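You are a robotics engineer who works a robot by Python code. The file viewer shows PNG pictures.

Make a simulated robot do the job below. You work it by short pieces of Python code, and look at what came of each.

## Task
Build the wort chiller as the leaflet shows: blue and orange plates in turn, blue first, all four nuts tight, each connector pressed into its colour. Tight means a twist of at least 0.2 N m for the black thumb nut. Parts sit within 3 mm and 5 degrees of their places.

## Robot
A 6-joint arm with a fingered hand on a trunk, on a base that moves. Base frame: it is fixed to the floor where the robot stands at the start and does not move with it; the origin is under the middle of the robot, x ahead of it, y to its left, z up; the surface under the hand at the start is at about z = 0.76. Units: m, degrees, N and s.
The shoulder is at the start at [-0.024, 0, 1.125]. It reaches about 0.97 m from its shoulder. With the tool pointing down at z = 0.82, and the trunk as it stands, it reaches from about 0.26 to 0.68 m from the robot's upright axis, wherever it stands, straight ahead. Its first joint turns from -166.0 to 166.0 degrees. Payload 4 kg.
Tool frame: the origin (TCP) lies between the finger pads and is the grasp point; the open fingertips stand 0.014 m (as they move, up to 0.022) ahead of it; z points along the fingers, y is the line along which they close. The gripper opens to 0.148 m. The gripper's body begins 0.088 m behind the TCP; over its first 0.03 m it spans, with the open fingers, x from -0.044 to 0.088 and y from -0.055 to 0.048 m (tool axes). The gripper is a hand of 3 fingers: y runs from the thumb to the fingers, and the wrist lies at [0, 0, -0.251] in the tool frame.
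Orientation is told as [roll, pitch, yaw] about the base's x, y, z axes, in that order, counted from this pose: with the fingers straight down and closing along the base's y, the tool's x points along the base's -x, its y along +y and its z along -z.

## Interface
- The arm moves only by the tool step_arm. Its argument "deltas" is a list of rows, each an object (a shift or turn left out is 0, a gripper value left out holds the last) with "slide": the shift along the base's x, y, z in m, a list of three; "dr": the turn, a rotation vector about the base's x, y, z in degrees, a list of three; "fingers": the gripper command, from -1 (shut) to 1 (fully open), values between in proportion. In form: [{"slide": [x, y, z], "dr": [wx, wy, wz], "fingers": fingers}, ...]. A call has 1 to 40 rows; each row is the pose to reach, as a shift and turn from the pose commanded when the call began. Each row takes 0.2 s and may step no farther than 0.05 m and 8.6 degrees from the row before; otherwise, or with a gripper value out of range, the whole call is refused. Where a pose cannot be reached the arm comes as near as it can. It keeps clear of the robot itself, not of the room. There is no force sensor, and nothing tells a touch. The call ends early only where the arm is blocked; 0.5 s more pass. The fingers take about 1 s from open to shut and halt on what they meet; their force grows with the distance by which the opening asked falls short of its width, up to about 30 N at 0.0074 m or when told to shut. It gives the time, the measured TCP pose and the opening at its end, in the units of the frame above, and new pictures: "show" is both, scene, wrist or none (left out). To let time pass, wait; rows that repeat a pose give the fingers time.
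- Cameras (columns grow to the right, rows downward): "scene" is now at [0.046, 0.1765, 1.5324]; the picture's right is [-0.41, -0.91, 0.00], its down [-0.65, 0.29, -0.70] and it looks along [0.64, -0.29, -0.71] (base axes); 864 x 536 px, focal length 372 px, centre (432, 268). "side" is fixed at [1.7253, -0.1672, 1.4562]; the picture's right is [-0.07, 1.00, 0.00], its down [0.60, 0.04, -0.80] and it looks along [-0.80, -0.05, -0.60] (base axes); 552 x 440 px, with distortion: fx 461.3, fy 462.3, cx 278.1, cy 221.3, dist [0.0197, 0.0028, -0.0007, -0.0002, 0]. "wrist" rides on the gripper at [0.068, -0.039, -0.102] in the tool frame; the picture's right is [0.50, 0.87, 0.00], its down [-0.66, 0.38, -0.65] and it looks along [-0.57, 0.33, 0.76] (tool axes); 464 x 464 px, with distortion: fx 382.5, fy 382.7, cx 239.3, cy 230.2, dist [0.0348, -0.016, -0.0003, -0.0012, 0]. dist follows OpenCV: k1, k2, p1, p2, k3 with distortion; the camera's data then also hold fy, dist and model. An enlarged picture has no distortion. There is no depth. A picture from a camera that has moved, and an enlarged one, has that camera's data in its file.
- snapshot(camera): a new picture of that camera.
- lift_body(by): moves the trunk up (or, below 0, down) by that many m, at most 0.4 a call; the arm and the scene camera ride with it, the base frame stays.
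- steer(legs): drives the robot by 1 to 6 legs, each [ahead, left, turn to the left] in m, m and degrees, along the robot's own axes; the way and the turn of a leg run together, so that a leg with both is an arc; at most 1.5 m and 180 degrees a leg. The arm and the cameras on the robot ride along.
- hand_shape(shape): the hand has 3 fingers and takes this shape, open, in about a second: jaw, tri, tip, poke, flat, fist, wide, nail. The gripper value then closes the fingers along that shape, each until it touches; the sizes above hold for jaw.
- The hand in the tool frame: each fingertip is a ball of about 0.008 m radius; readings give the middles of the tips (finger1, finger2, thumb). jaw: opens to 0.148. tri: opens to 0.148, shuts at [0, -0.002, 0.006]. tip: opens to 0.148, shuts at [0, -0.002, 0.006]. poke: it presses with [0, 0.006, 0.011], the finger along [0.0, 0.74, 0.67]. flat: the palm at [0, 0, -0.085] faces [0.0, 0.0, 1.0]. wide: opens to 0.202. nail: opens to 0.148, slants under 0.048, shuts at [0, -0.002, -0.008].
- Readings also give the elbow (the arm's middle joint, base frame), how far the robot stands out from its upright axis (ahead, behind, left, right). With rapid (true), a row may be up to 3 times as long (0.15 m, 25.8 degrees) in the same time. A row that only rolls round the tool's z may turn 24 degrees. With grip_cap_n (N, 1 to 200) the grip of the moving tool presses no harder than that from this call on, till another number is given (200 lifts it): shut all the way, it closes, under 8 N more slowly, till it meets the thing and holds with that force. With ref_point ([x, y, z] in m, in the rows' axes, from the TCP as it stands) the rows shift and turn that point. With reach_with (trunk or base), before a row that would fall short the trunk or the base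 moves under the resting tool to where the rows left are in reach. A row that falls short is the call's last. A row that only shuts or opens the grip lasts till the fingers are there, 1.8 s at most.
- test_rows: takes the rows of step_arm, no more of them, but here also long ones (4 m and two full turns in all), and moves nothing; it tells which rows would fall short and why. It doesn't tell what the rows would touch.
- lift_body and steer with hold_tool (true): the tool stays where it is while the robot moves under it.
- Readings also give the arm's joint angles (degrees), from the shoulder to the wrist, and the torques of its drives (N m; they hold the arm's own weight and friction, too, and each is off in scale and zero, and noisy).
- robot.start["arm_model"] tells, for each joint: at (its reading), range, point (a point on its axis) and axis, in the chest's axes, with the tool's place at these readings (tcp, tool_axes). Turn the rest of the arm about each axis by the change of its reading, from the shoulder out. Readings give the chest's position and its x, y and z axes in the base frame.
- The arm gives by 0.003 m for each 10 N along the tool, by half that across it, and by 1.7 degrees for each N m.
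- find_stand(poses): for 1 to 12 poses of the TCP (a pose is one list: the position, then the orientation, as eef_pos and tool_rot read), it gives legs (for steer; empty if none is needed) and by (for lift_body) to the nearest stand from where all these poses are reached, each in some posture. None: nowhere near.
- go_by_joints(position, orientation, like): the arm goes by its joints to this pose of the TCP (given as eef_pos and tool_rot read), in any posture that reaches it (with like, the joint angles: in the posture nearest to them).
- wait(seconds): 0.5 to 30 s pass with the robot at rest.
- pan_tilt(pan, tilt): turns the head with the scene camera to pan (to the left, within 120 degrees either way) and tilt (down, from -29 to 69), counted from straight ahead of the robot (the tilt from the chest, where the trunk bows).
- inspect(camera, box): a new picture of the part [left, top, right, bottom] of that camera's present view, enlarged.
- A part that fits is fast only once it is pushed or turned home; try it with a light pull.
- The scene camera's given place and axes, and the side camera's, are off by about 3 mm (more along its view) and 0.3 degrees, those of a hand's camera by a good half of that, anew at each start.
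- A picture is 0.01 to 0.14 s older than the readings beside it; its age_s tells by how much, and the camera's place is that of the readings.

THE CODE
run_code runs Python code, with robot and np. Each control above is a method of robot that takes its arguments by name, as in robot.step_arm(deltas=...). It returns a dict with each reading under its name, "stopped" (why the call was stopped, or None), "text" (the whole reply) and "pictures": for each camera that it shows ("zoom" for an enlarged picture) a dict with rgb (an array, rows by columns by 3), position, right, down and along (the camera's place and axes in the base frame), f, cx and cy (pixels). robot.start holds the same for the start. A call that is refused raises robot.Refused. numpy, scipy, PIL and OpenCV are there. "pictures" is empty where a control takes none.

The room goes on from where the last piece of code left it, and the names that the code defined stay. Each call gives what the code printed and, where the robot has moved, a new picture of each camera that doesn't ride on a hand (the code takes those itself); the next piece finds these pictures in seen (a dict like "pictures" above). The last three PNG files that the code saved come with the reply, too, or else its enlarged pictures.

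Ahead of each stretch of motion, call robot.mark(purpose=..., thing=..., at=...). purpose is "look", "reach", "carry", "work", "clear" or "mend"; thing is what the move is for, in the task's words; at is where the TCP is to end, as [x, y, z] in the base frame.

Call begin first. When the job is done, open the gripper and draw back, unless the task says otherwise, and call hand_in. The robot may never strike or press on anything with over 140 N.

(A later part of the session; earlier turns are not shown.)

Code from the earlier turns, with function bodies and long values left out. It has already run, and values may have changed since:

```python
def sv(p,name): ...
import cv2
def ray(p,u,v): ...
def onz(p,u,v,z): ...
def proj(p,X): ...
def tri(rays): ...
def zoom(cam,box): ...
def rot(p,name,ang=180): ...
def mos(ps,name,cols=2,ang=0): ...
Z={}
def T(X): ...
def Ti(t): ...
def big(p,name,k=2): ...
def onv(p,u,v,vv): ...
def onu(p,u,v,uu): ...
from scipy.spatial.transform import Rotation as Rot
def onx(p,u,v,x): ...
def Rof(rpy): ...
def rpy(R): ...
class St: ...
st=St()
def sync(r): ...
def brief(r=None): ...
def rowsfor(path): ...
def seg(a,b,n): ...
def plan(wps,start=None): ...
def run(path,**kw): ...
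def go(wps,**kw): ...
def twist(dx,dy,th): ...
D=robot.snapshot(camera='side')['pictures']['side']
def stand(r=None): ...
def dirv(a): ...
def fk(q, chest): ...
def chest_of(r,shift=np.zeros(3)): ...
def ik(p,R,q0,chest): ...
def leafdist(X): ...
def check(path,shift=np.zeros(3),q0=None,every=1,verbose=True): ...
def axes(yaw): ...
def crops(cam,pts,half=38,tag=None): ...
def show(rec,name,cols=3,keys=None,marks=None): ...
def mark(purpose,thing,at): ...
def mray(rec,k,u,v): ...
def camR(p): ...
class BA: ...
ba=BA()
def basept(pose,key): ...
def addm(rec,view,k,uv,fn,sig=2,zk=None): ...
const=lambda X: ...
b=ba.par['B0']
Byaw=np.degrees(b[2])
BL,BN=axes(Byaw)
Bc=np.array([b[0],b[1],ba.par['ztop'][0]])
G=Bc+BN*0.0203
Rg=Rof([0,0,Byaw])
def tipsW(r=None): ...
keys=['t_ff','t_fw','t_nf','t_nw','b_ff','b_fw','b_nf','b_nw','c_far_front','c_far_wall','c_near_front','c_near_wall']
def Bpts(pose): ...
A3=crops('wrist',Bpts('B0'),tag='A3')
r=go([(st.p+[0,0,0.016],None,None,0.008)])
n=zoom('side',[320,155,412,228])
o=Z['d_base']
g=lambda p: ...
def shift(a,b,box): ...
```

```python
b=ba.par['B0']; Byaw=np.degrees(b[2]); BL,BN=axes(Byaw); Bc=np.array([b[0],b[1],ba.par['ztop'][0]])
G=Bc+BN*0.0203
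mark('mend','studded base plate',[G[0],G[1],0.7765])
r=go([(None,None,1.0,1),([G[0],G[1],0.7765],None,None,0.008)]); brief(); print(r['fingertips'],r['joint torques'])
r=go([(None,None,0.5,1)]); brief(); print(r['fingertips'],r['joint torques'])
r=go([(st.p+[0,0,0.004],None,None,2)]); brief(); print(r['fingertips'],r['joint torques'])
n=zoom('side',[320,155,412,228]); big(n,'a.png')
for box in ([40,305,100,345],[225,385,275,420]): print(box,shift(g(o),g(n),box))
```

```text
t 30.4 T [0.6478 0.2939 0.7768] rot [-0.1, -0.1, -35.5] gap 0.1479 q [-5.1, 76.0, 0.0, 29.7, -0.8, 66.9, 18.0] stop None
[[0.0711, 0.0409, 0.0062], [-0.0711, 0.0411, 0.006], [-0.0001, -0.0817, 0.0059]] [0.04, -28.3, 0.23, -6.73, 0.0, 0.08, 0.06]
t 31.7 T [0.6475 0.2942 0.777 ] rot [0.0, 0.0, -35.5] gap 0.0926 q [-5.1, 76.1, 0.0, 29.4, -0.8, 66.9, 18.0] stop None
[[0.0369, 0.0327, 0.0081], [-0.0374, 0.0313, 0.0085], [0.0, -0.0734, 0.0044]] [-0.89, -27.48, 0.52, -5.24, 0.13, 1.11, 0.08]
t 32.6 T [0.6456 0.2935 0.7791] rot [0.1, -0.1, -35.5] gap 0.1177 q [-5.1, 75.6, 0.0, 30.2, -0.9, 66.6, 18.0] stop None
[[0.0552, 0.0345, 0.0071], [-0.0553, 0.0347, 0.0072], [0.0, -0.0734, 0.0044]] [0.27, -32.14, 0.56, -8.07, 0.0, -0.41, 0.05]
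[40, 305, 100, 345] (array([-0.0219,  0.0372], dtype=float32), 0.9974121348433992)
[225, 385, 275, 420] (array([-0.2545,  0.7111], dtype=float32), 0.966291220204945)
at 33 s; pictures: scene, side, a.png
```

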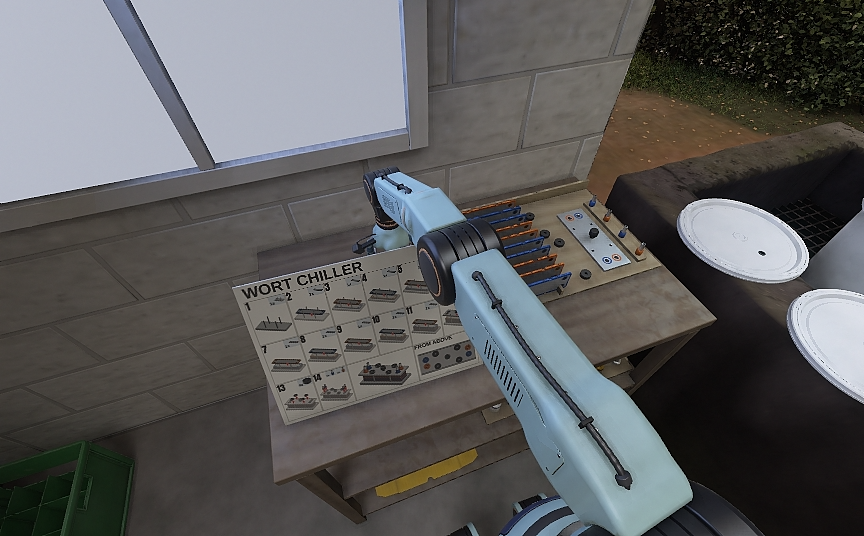

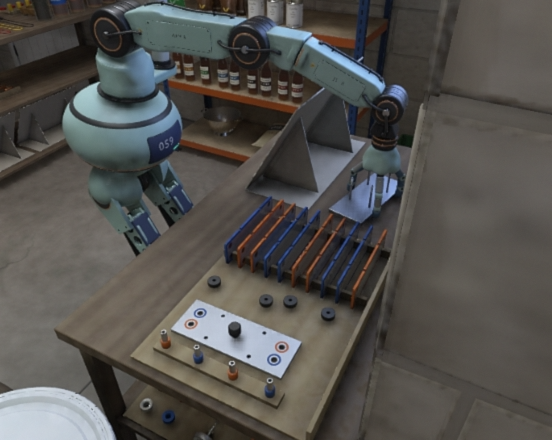

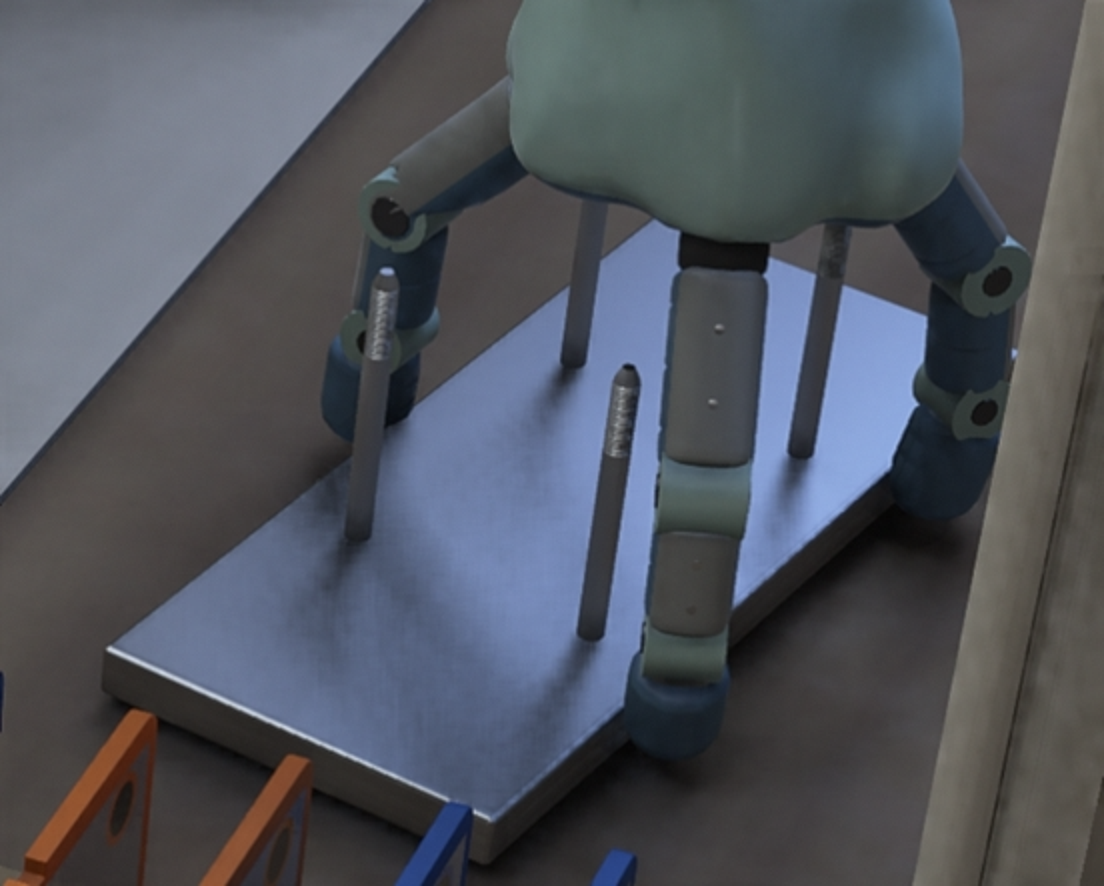

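```python
r=go([(None,None,-1.0,1)]); brief(); print(r['fingertips'],r['joint torques'])
r=go([(st.p+[0,0,0.004],None,None,2)]); brief(); print(r['fingertips'],r['joint torques'])
n=zoom('side',[320,155,412,228]); big(n,'a.png')
for box in ([40,305,100,345],[225,385,275,420]): print(box,shift(g(o),g(n),box))
```

```text
t 33.3 T [0.6476 0.2941 0.7794] rot [0.2, -0.1, -35.5] gap 0.0944 q [-5.1, 75.7, 0.0, 29.8, -0.9, 66.7, 18.0] stop None
[[0.0388, 0.0314, 0.0074], [-0.0396, 0.0313, 0.0072], [0.0, -0.0734, 0.0044]] [-0.96, -29.86, 0.21, -5.92, 0.18, 0.8, 0.09]
t 34.0 T [0.6481 0.2952 0.7801] rot [0.3, -0.1, -35.5] gap 0.0956 q [-5.1, 75.4, 0.0, 30.4, -1.0, 66.3, 18.0] stop None
[[0.0398, 0.0298, 0.0067], [-0.039, 0.0295, 0.0068], [0.0002, -0.0746, 0.0039]] [-1.86, -35.45, 0.66, -8.32, 0.54, 1.42, 0.12]
[40, 305, 100, 345] (array([-0.0227,  0.054 ], dtype=float32), 0.9977747931523084)
[225, 385, 275, 420] (array([-0.2268,  0.657 ], dtype=float32), 0.9722530735140358)
at 34 s; pictures: scene, side, a.png
```

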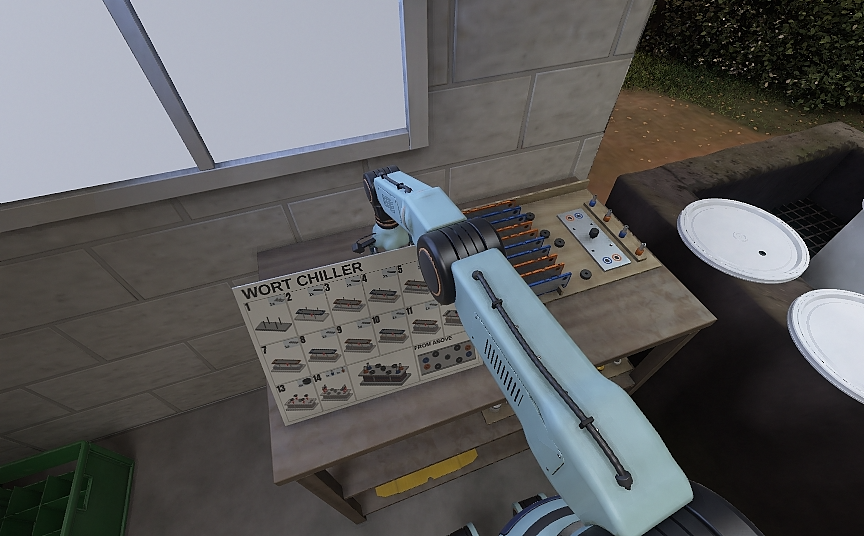

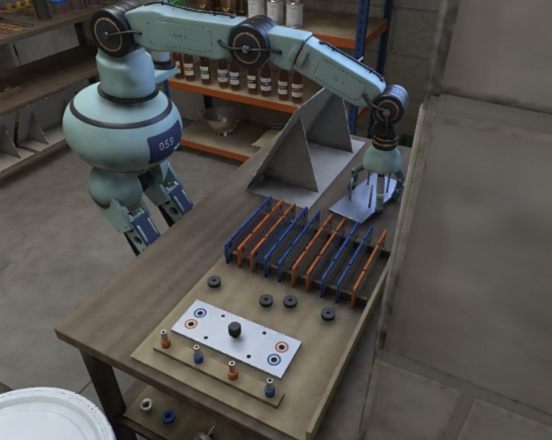

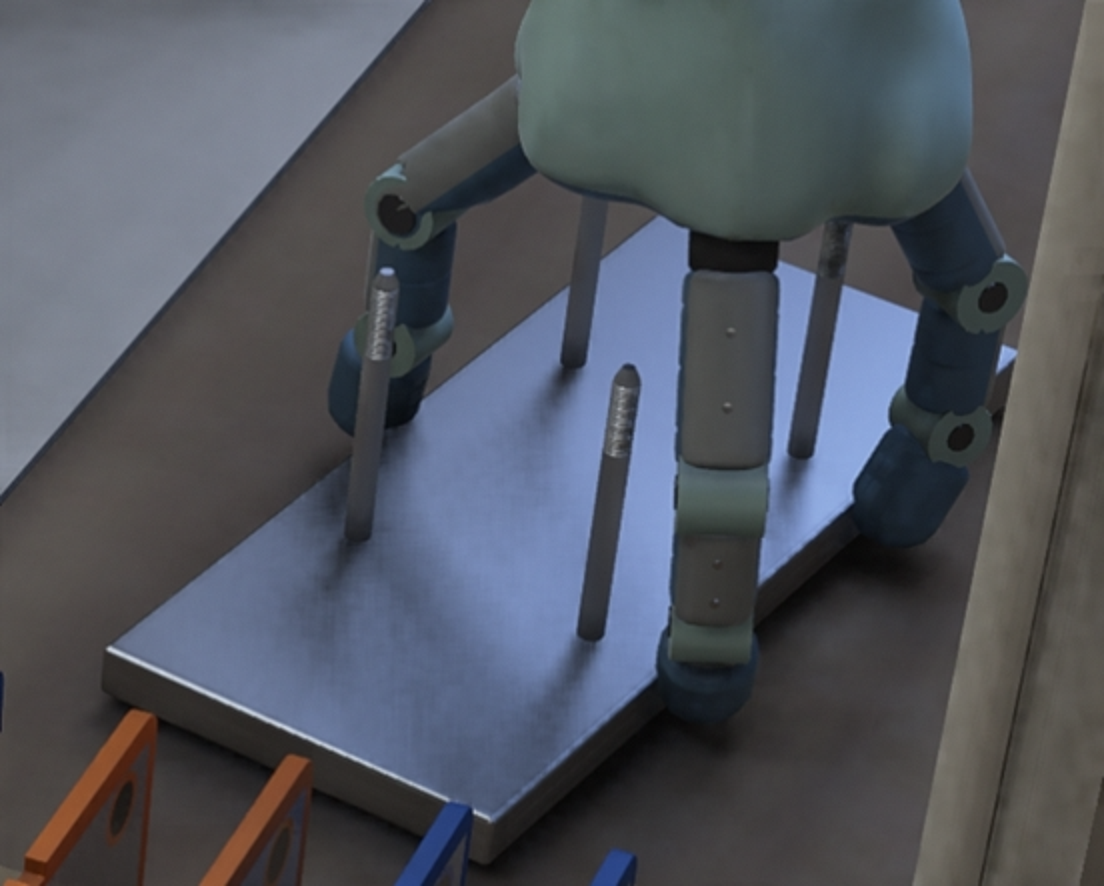

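```python
def gof(gap): return gap/0.148*2-1
mark('clear','studded base plate',[G[0],G[1],0.90])
r=go([([G[0],G[1],0.779],None,0.9,2),(None,None,1.0,1),([G[0],G[1],0.80],None,None,0.02),([G[0],G[1],0.88],None,None,0.04)]); brief()
A4=crops('wrist',Bpts('B0'),tag='A4')
Rr=Rof([0,0,-23])
mark('reach','first blue plate',Ti((0.931,0.085,0.826)))
path=plan([(Ti((0.72,0.28,0.92)),None,0.4),(Ti((0.87,0.23,0.93)),Rr,gof(0.024)),(Ti((0.93,0.12,0.93)),None,None)])
check(path,every=2)
r=run(path); brief(); print(r['fingertips'])
```

```text
t 36.5 T [0.6478 0.2955 0.881 ] rot [-0.1, -0.1, -35.5] gap 0.1472 q [-5.1, 65.4, 0.0, 34.4, -0.8, 72.7, 17.8] stop None
0 [0.6711 0.2888 0.8933] [-3. 62. 40. -0. 71. 16.] err 0.0000 forearm 0.108 hand 0.121
2 [0.72 0.28 0.92] [ 1. 57. 45.  0. 70. 12.] err 0.0000 forearm 0.130 hand 0.110
4 [0.795 0.255 0.925] [ 7. 52. 55.  1. 66. -1.] err 0.0000 forearm 0.134 hand 0.079
6 [0.87 0.23 0.93] [ 14.  49.  59.   2.  64. -15.] err 0.0000 forearm 0.152 hand 0.056
8 [0.9   0.175 0.93 ] [ 18.  42.  75.   3.  56. -20.] err 0.0000 forearm 0.154 hand 0.043
10 [0.93 0.12 0.93] [ 23.  36.  86.   4.  50. -25.] err 0.0000 forearm 0.167 hand 0.075
t 39.2 T [0.93   0.1191 0.9293] rot [0.1, -0.2, -22.9] gap 0.0248 q [22.9, 36.4, 0.0, 86.3, 3.8, 50.3, -25.2] stop None
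[[0.0169, 0.0099, 0.0055], [-0.0169, 0.0098, 0.0052], [-0.0001, -0.0201, 0.0058]]
at 39 s; pictures: scene, side, 181_zoom.png, 182_zoom.png, 183_zoom.png
```

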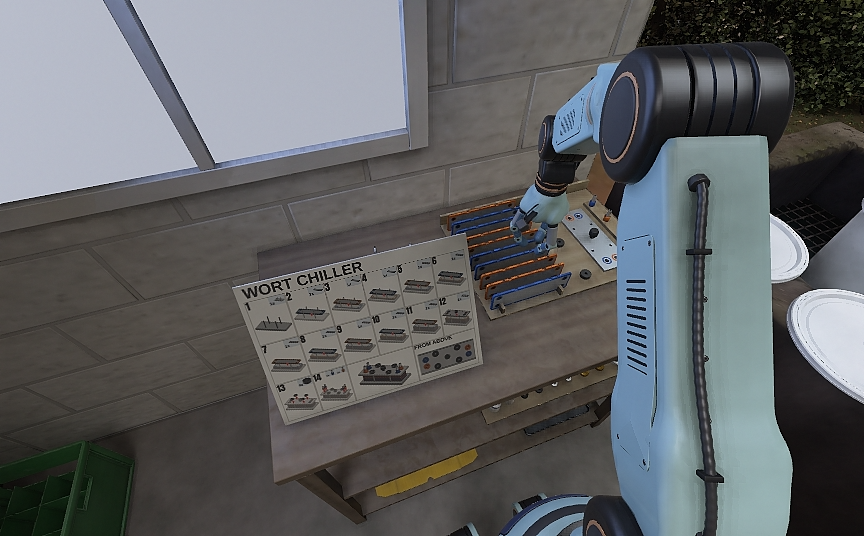

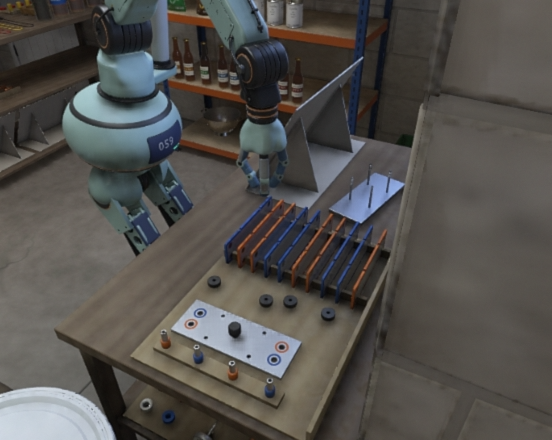

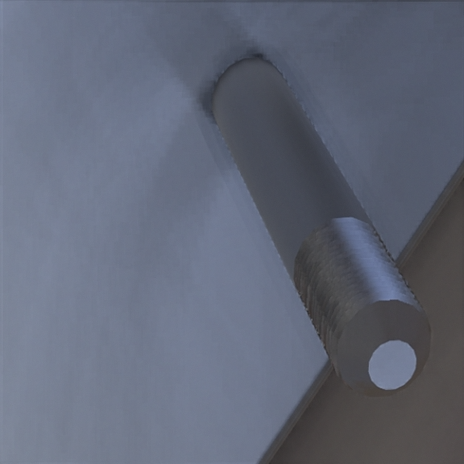

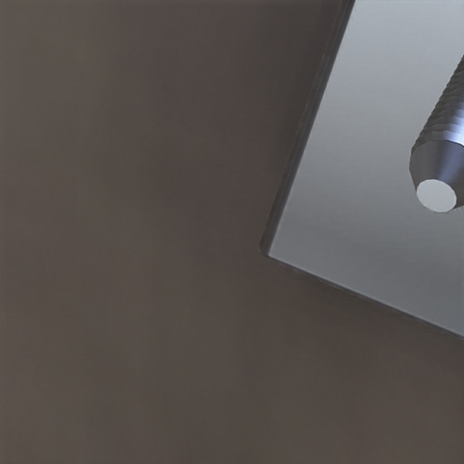

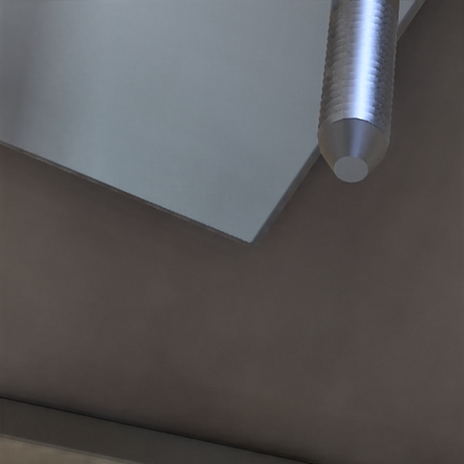

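```python
RK={'a':Ti((0.886,0.097,0.826)),'b':Ti((0.975,0.097,0.826)),'c':Ti((0.886,0.32,0.826)),'d':Ti((0.975,0.32,0.826))}
SR=crops('scene',{'front':Ti((0.93,0.12,0.81)),'back':Ti((0.93,0.31,0.81)),'cover':Ti((1.17,0.19,0.79))},half=45,tag='SR')
W0=crops('wrist',{f'n{i}':Ti((0.975,0.081+0.0315*i,0.826)) for i in range(10)},tag='W0')
r=robot.steer(legs=[twist(0.002,-0.075,116)],hold_tool=True); sync(r); print(r['text']); print(stand())
big(robot.snapshot(camera='wrist')['pictures']['wrist'],'a.png'); show(SR,'b.png',cols=2)
```

```text
time: 56.0
eef_pos: [0.8906, -0.2411, 0.9292]
tool_rot: [0.0, 0.0, -20.9]
finger_gap: 0.0247
shape: jaw
fingertips: [[0.0169, 0.0099, 0.0055], [-0.0169, 0.0098, 0.0052], [-0.0001, -0.0201, 0.0058]]
joint angles: [130.5, 40.3, 0.0, 102.1, 8.8, 42.8, -21.3]
joint torques: [2.24, -20.41, 0.02, -4.49, 0.04, -0.05, -0.02]
elbow: [0.7204, -0.4396, 1.41]
trunk travel left (down, up): [-0.275, 0.042]
robot x, y, heading: [0.5737, -0.6574, -174.8]
stands out: [0.26, 0.414, 0.354, 0.45]
chest position: [0.6266, -0.6567, 1.1295]
chest axes: [[-0.9876, -0.0846, -0.1322], [0.0853, -0.9964, 0.0001], [-0.1317, -0.0112, 0.9912]]
head pan, tilt: [-20.0, 50.1]
(array([ 0.785, -0.381]), -174.8)
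at 56 s; pictures: scene, side, a.png, b.png
```

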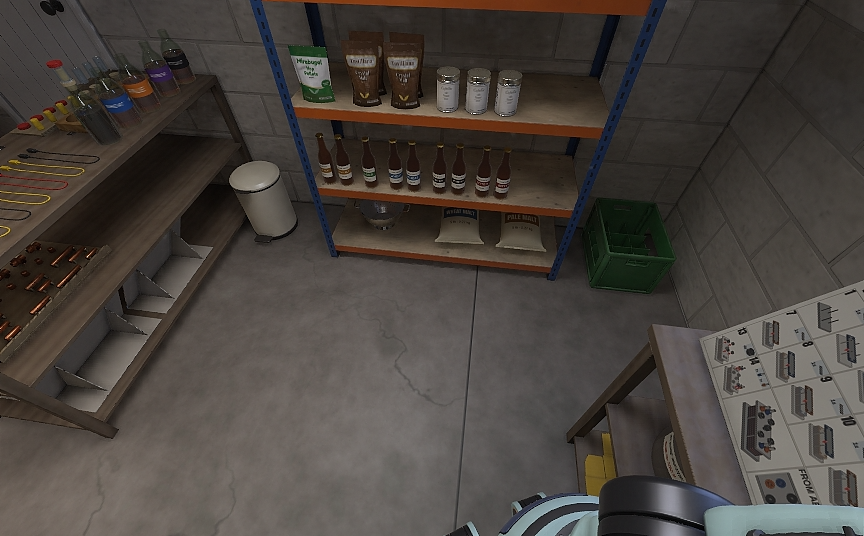

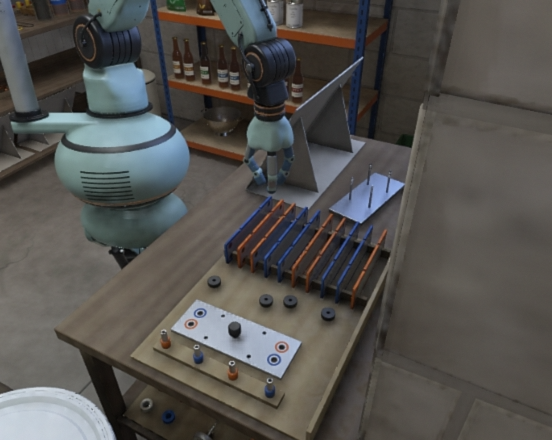

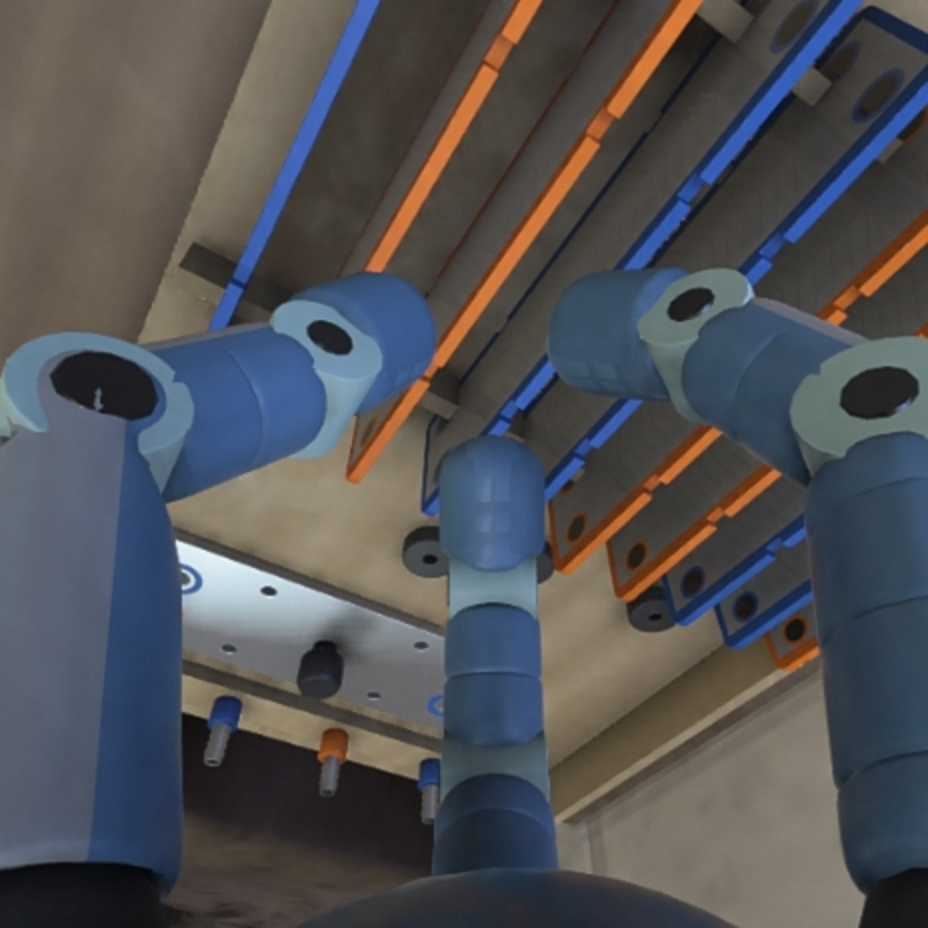

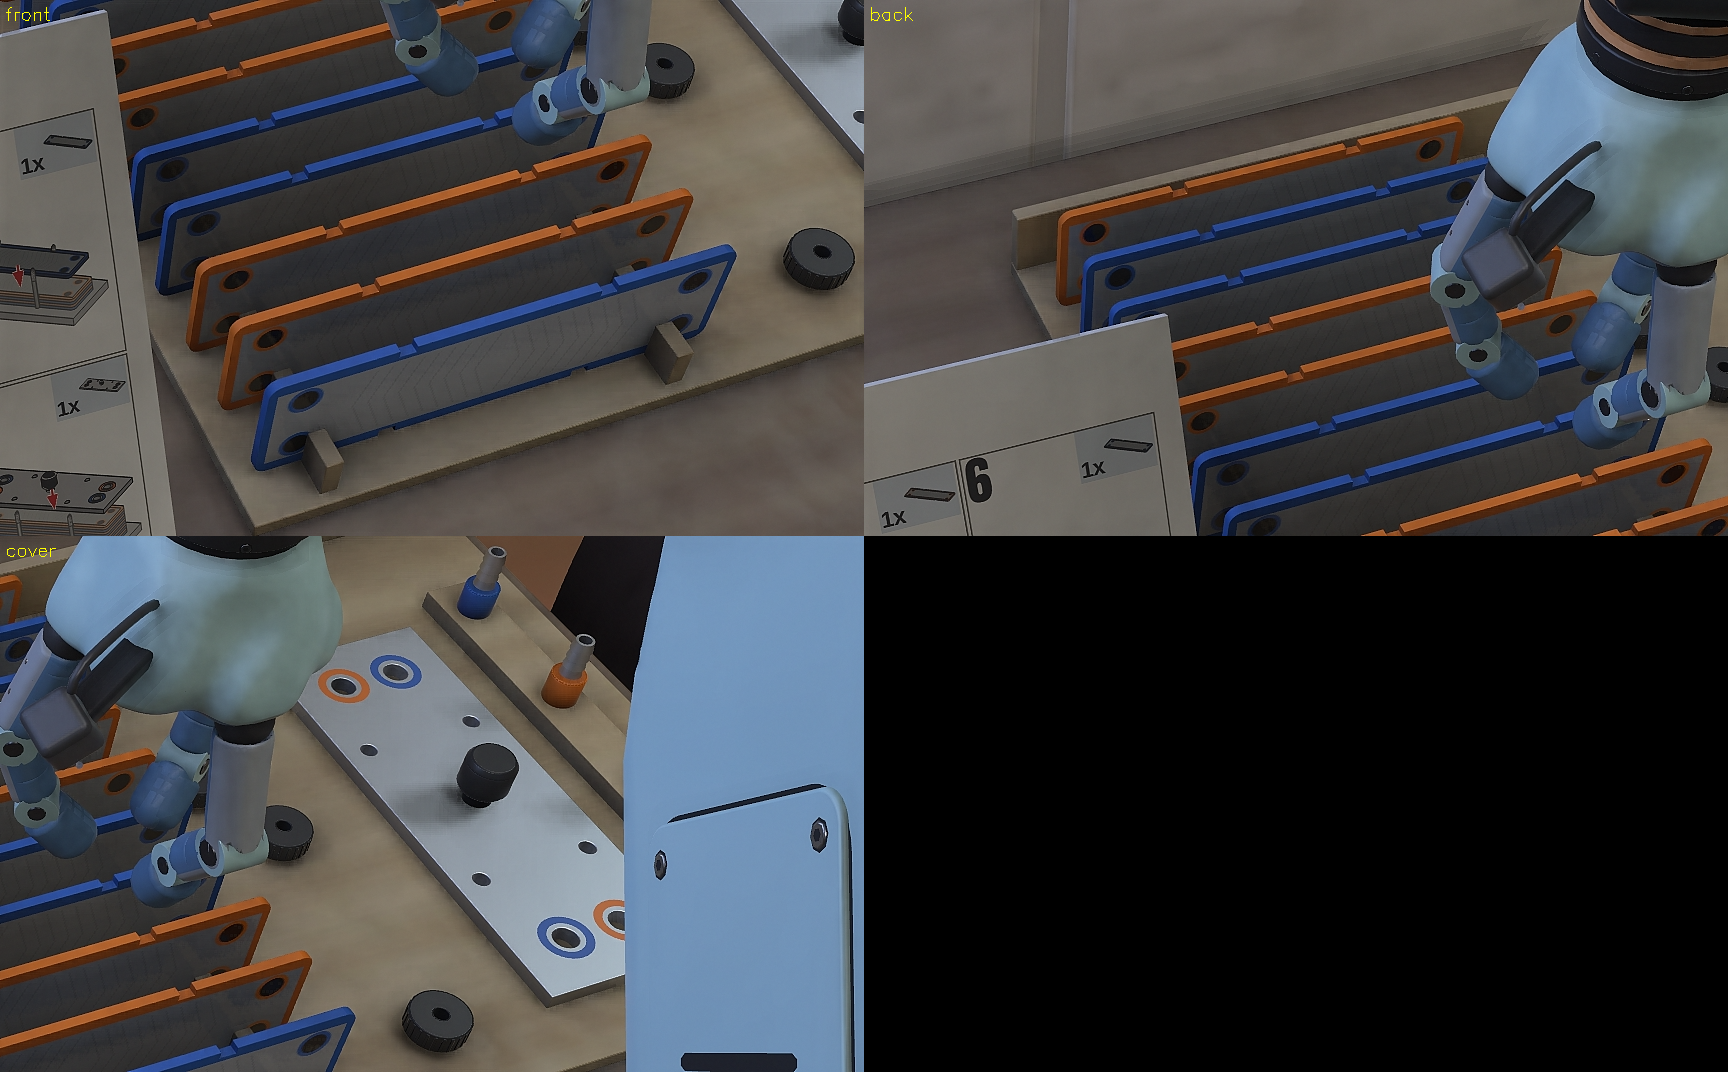

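```python
pts={}
for i in range(6):
    pts[f'{i}L']=Ti((0.885,0.083+0.0315*i,0.826)); pts[f'{i}R']=Ti((0.975,0.083+0.0315*i,0.826))
W1=crops('wrist',pts,tag='W1'); show(W1,'a.png',cols=4,marks=pts)
tips=tipsW(); F3=crops('side',{'hand':np.array(st.r['eef_pos'])+[0,0,0.02]},half=36)
im=F3['z']['hand']['rgb'].copy(); q=ba.corr(ba.par,'side',None,F3['full'],F3['z']['hand'])
for X in tips.values():
    u,v=proj(q,X)[0]; cv2.circle(im,(int(u),int(v)),int(0.008*q['f']/np.linalg.norm(X-q['position'])),(255,0,0),1)
big({'rgb':im},'b.png'); show(W0,'c.png',cols=4)
```

```text
at 56 s; pictures: a.png, b.png, c.png
```

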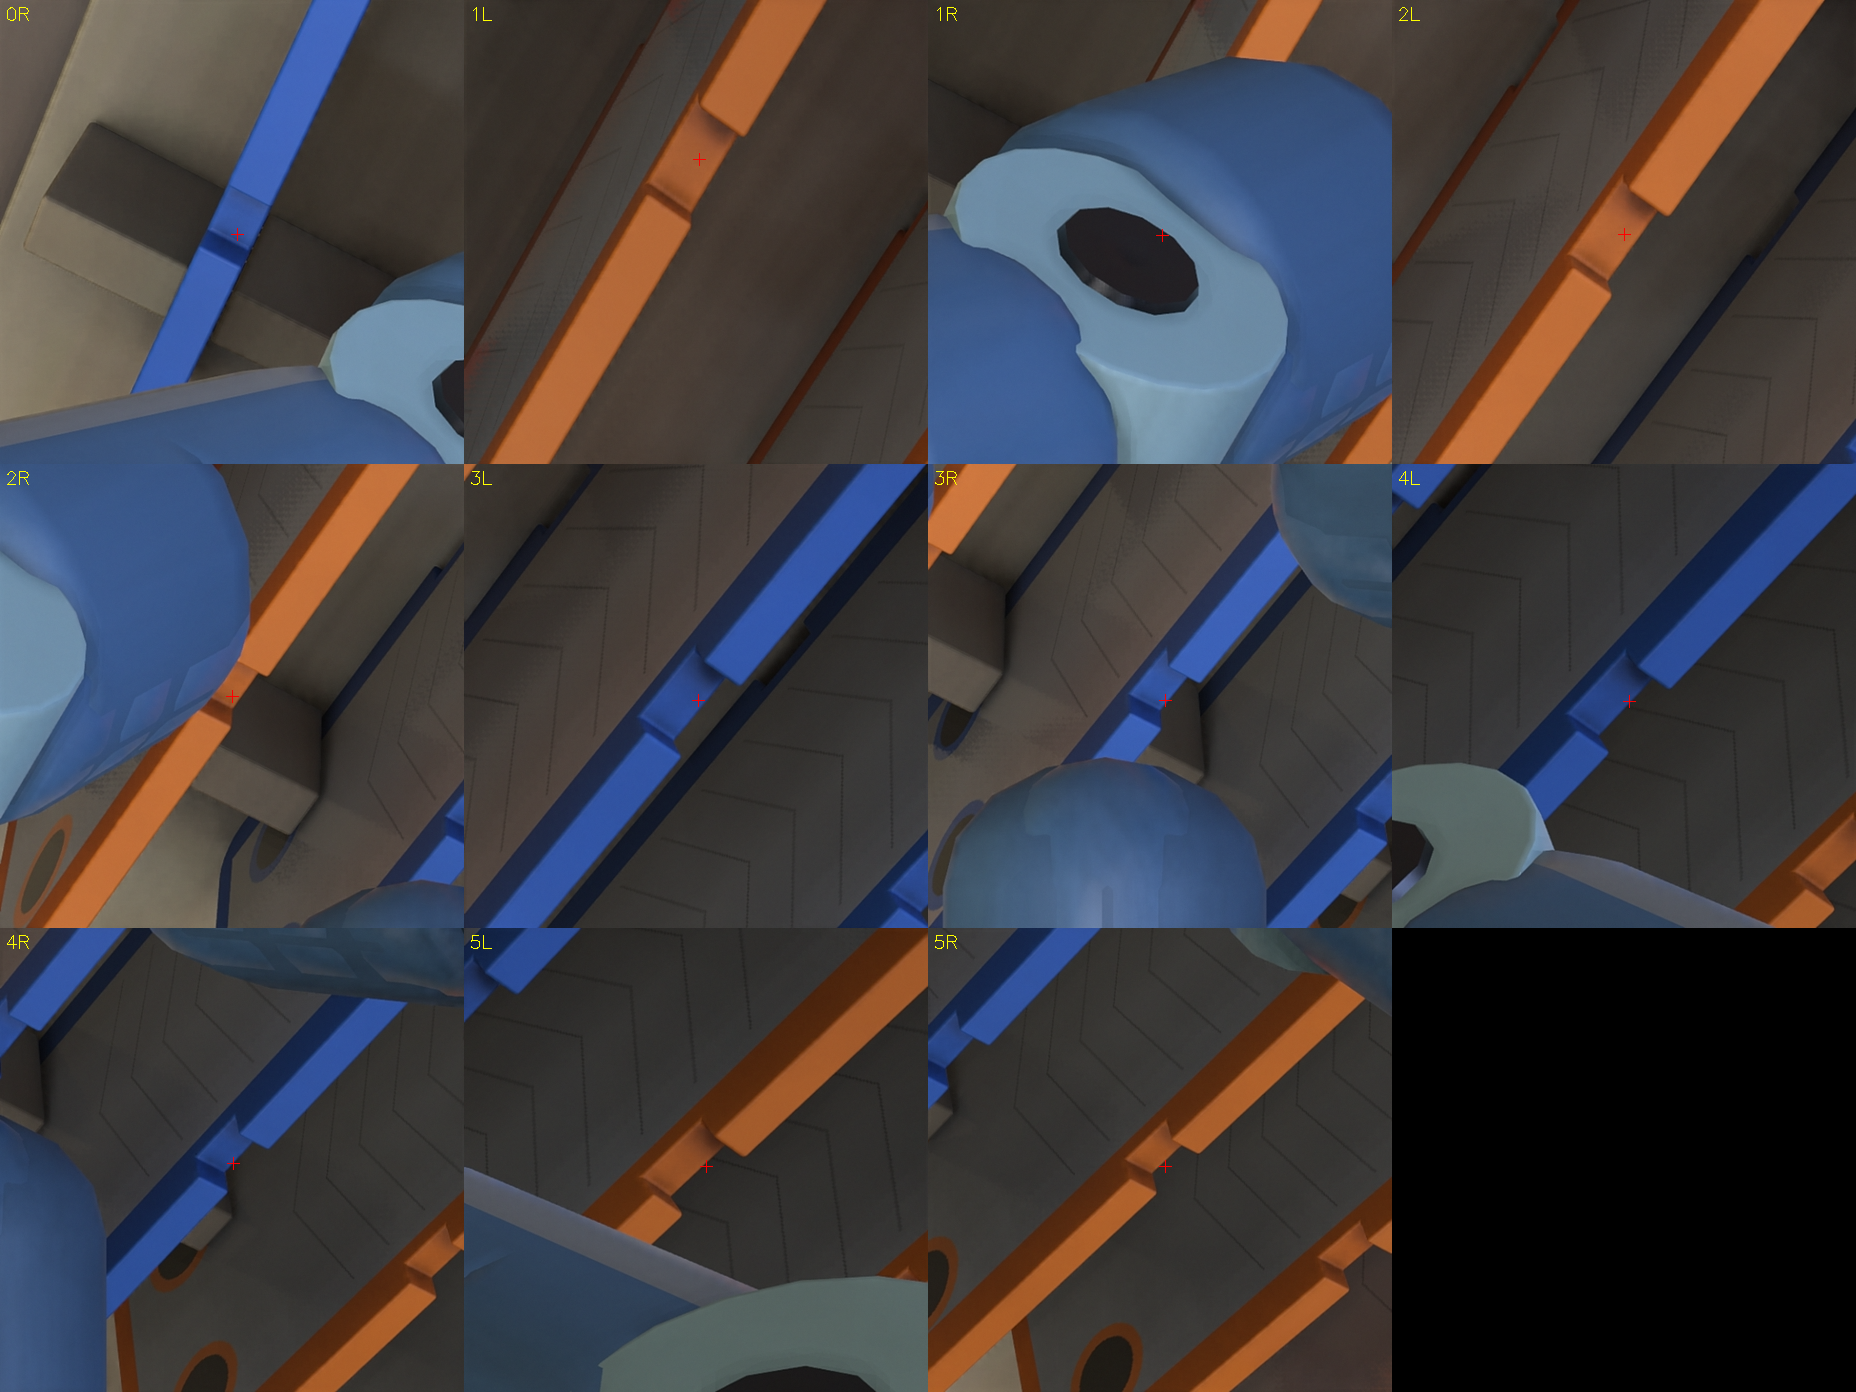

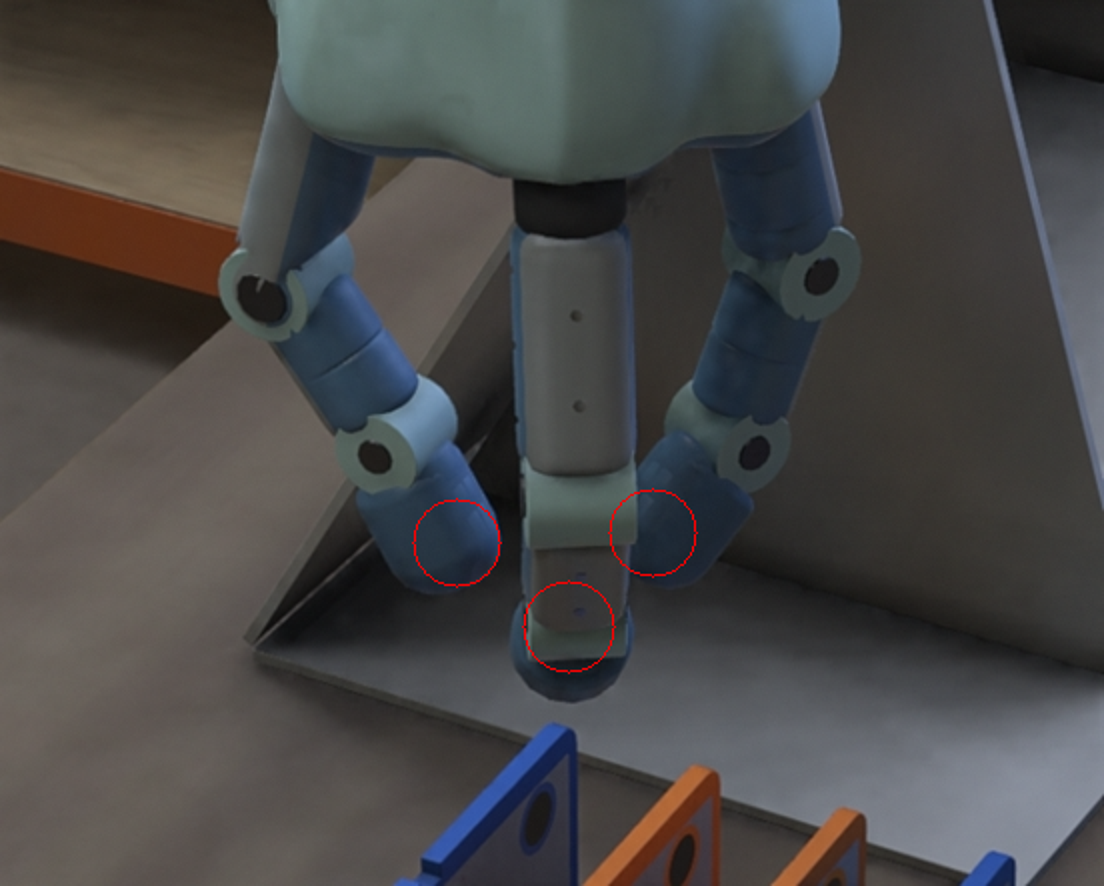

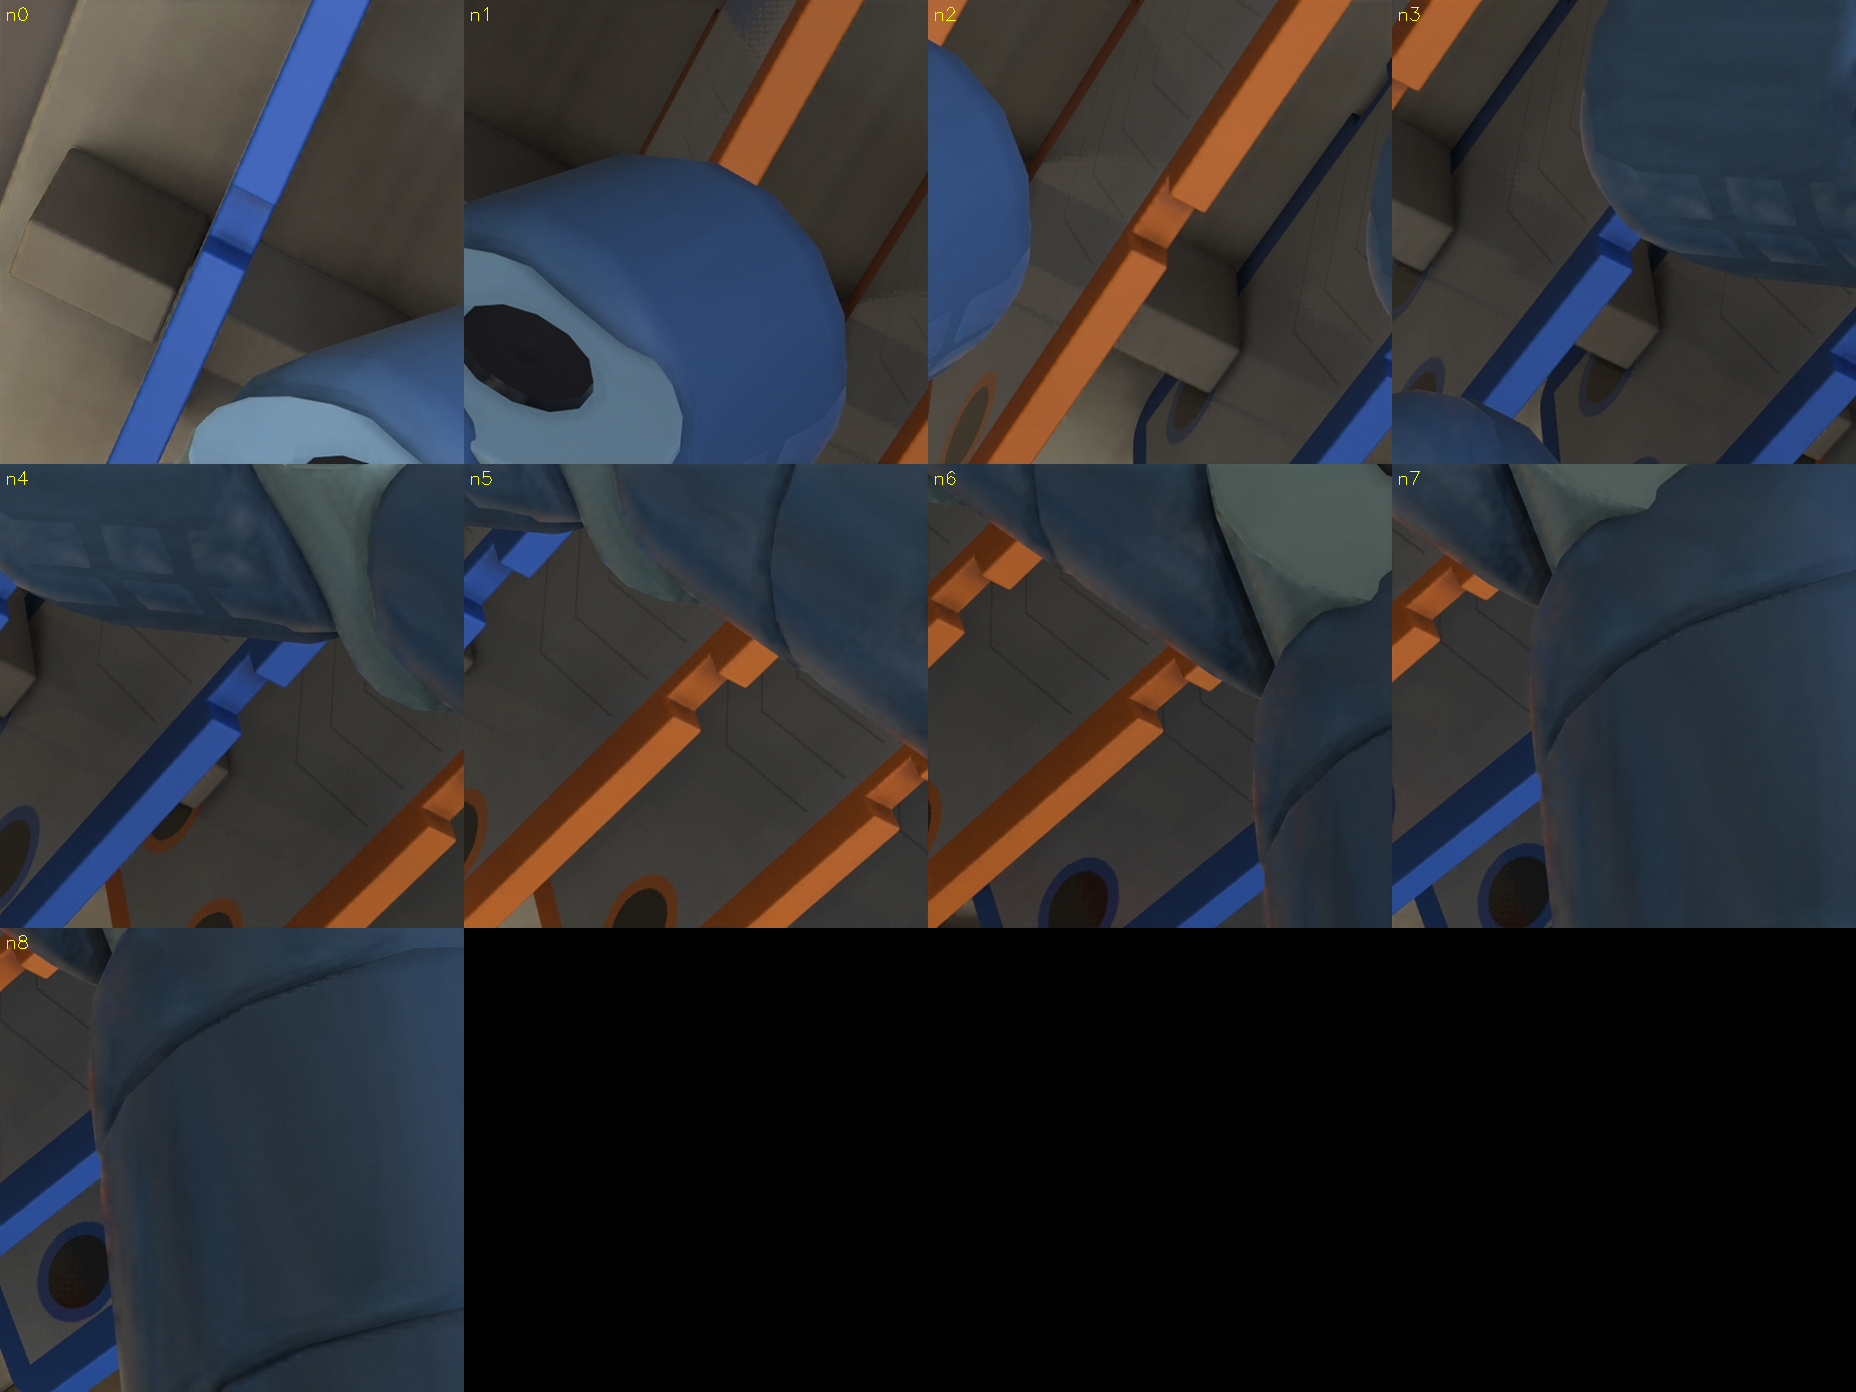

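```python
ba.p('pd',[0.0045,0.008,0.090],[.002,.003,.001])  # thickness, notch width, notch pitch
ba.p('pz',[0.827],.01)
for i in range(10): ba.p(f'P{i}',[0.93,0.083+0.0315*i,0],[.005,.005,.01])
def notchpt(i,side,su,sv_):
    def fn(par):
        b=par[f'P{i}']; t,wn,pit=par['pd']; a=(1 if side=='R' else -1)*pit/2+su*wn/2; c=sv_*t/2
        return Ti((b[0]+a-b[2]*c,b[1]+c+b[2]*a,par['pz'][0]))
    return fn
CN=[(-1,-1),(-1,1),(1,-1),(1,1)]
w1={'0R':[(229,186),(270,207),(200,247),(241,266)],'1L':[(702,105),(744,136),(650,197),(691,226)],'2L':[(1629,185),(1668,215),(1574,265),(1611,294)],
'2R':[None,(265,674),(198,710),(231,728)],'3L':[(706,661),(742,684),(648,735),(681,757)],'3R':[(1170,667),(1203,682),(1130,716),(1161,730)],
'4L':[(1638,666),(1671,688),(1576,731),(1608,752)],'4R':[(238,1133),(268,1148),(198,1177),(227,1191)],'5L':[(716,1136),(746,1157),(653,1194),(682,1214)],'5R':[(1172,1140),(1200,1153),(1129,1178),(1156,1192)]}
for k,L in w1.items():
    for cn,uv in zip(CN,L):
        if uv: addm(W1,'W1',k,uv,notchpt(int(k[0]),k[1],*cn),2.5)
w0={0:[(234,185),(274,207),(204,250),(244,271)],2:[(1172,194),(1204,212),(1133,250),(1166,267)],4:[(256,671),(285,686),(212,718),(241,733)],5:[(719,673),(745,687),(673,715),(701,730)],6:[None,None,(1138,717),(1163,731)]}
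for i,L in w0.items():
    for cn,uv in zip(CN,L):
        if uv: addm(W0,'W0',f'n{i}',uv,notchpt(i,'R',*cn),2.5)
sdL={'0R':[(347,360),(364,365),(329,379),(346,384)],'0L':[(538,161),(553,166),(519,177),(535,182)],'1R':[(467,401),(484,406),(447,419),(464,424)],'1L':[(651,196),(667,201),(634,212),(650,217)],
'2R':[(589,439),(606,444),(571,458),(588,463)],'2L':[(768,233),(784,237),(751,248),(767,253)],'3R':[(715,482),(732,487),(696,500),(714,505)],'3L':[(888,268),(904,273),(872,284),(888,289)],'4R':[(843,523),(860,528),(826,543),(843,548)],'4L':[(1009,306),(1025,311),(994,323),(1010,328)]}
sdR={'5R':[(125,322),(143,327),(108,341),(126,346)],'5L':[(282,103),(298,108),(268,120),(284,125)],'6R':[(257,365),(275,370),(241,384),(259,389)],'6L':[(408,140),(424,145),(394,158),(410,163)],'7R':[(392,408),(410,413),(377,429),(395,434)],'7L':[(536,179),(552,184),(523,197),(539,202)],'8R':[(530,454),(548,459),(516,475),(534,480)],'8L':[(668,219),(685,224),(656,237),(673,242)],'9R':[(673,500),(691,505),(660,522),(678,527)],'9L':[(802,260),(819,265),(790,278),(808,283)]}
for dd,zz_ in ((sdL,Z['d_rackL']),(sdR,Z['d_rackR'])):
    for k,L in dd.items():
        for cn,uv in zip(CN,L): ba.add('side',None,D,zz_,np.array(uv)/2,notchpt(int(k[0]),k[1],*cn),1.5,name=k)
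for k,uv in {'0L':(407,347),'0R':(608,284),'1L':(367,286),'1R':(566,227),'2L':(333,228),'2R':(527,173),'3L':(298,174),'4L':(265,121)}.items():
    addm(SR,'SR',k,uv,notchpt(int(k[0]),k[1],0,0),2.5,zk='front')
import time as _t; t0=_t.time()
ba.solve(); print(_t.time()-t0); ba.rep('pd','pz','dims','ztop','B0','c_scene','c_side','c_wrist','v_W0','v_W1',*[f'P{i}' for i in range(10)])
```

```text
cost 91.46048507329994 n 390
2.2072548866271973
pd [0.0042 0.0078 0.0904] +- [0.0001 0.0001 0.0002]
pz [0.8248] +- [0.0008]
dims [0.0901 0.0581 0.0671 0.2281 0.0942 0.0112] +- [0.0002 0.0002 0.0003 0.0006 0.0003 0.0005]
ztop [0.774] +- [0.0007]
B0 [ 0.6982  0.0007 -0.6215] +- [0.0007 0.0005 0.0018]
c_scene [-0.002   0.002   0.0003 -0.0002 -0.0045  0.0006] +- [0.0022 0.0022 0.0024 0.0024 0.0024 0.0024]
c_side [ 0.0015  0.0001 -0.0009 -0.0015 -0.0016 -0.0005] +- [0.0018 0.0018 0.0021 0.0016 0.0016 0.0015]
c_wrist [-0.0019 -0.0001 -0.0031  0.0012 -0.      0.0001] +- [0.0006 0.0007 0.0007 0.0015 0.0015 0.0016]
v_W0 [ 0.0002  0.0001  0.0009 -0.0004 -0.0001  0.    ] +- [0.0003 0.0003 0.0003 0.0011 0.0011 0.001 ]
v_W1 [-0.0003 -0.0003 -0.0005  0.0005 -0.0001  0.    ] +- [0.0003 0.0003 0.0003 0.0011 0.001  0.001 ]
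P0 [ 0.9299  0.0792 -0.0069] +- [0.0007 0.0007 0.0043]
P1 [ 0.93    0.1115 -0.0048] +- [0.0007 0.0006 0.0043]
P2 [ 0.9301  0.1434 -0.0042] +- [0.0007 0.0006 0.0023]
P3 [ 0.9303  0.1757 -0.0041] +- [0.0007 0.0006 0.0026]
P4 [ 0.9304  0.2076 -0.0035] +- [0.0007 0.0006 0.0026]
P5 [ 0.9306  0.2398 -0.0033] +- [0.0007 0.0006 0.0028]
P6 [ 0.9307  0.272  -0.0031] +- [0.0008 0.0006 0.0045]
P7 [ 0.9306  0.304  -0.0032] +- [0.0008 0.0006 0.0049]
P8 [ 0.9308  0.3362 -0.0063] +- [0.0009 0.0006 0.0048]
P9 [ 0.9308  0.3683 -0.0036] +- [0.0009 0.0007 0.0047]
at 56 s; pictures: none, as the robot has not moved
```

```python
def wc(rec,z=None,view=None):
    return ba.corr(ba.par,rec['cam'],view,rec['full'],z if z is not None else rec['full'])
RY=-23.25
def plate_grasp(i,tilt=0.0,depth=0.009):
    b=ba.par[f'P{i}']; R=Rot.from_rotvec(axes(RY)[0]*np.radians(tilt)).as_matrix()@Rof([0,0,RY])
    mid=Ti((b[0],b[1],ba.par['pz'][0]-depth))
    return mid-R@np.array([0,-0.0035,0.006]),R
Gp,Rp=plate_grasp(0)
mark('reach','blue plate 1',Gp)
r=go([(Gp+[0,0,0.045],Rp,gof(0.020),0.035),(Gp+[0,0,0.015],None,None,0.03),(Gp,None,None,0.008)]); brief(); print(T(Gp),r['fingertips'])
w_a=robot.snapshot(camera='wrist')['pictures']['wrist']; s_a=crops('side',{'h':Gp},half=36)
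r=go([(None,None,-1,1)],grip_cap_n=15); brief(); print(r['fingertips'])
w_b=robot.snapshot(camera='wrist')['pictures']['wrist']; s_b=crops('side',{'h':Gp},half=36)
mos([w_a,w_b,s_a['z']['h'],s_b['z']['h']],'a.png')
```

```text
t 57.5 T [0.9308 0.0812 0.8203] rot [0.1, 0.1, -23.4] gap 0.0195 q [132.3, 49.4, 0.0, 110.2, 13.4, 26.1, -26.4] stop None
[0.9299 0.0827 0.8218] [[0.0149, 0.0097, 0.0056], [-0.0148, 0.0093, 0.0063], [0.0003, -0.0187, 0.006]]
t 58.6 T [0.9308 0.081  0.8205] rot [0.2, 0.1, -23.4] gap 0.0027 q [132.3, 49.4, 0.0, 110.3, 13.4, 26.1, -26.4] stop None
[[0.0079, 0.0054, 0.0062], [-0.0076, 0.0049, 0.0061], [-0.0003, -0.0109, 0.0057]]
at 59 s; pictures: scene, side, a.png
```

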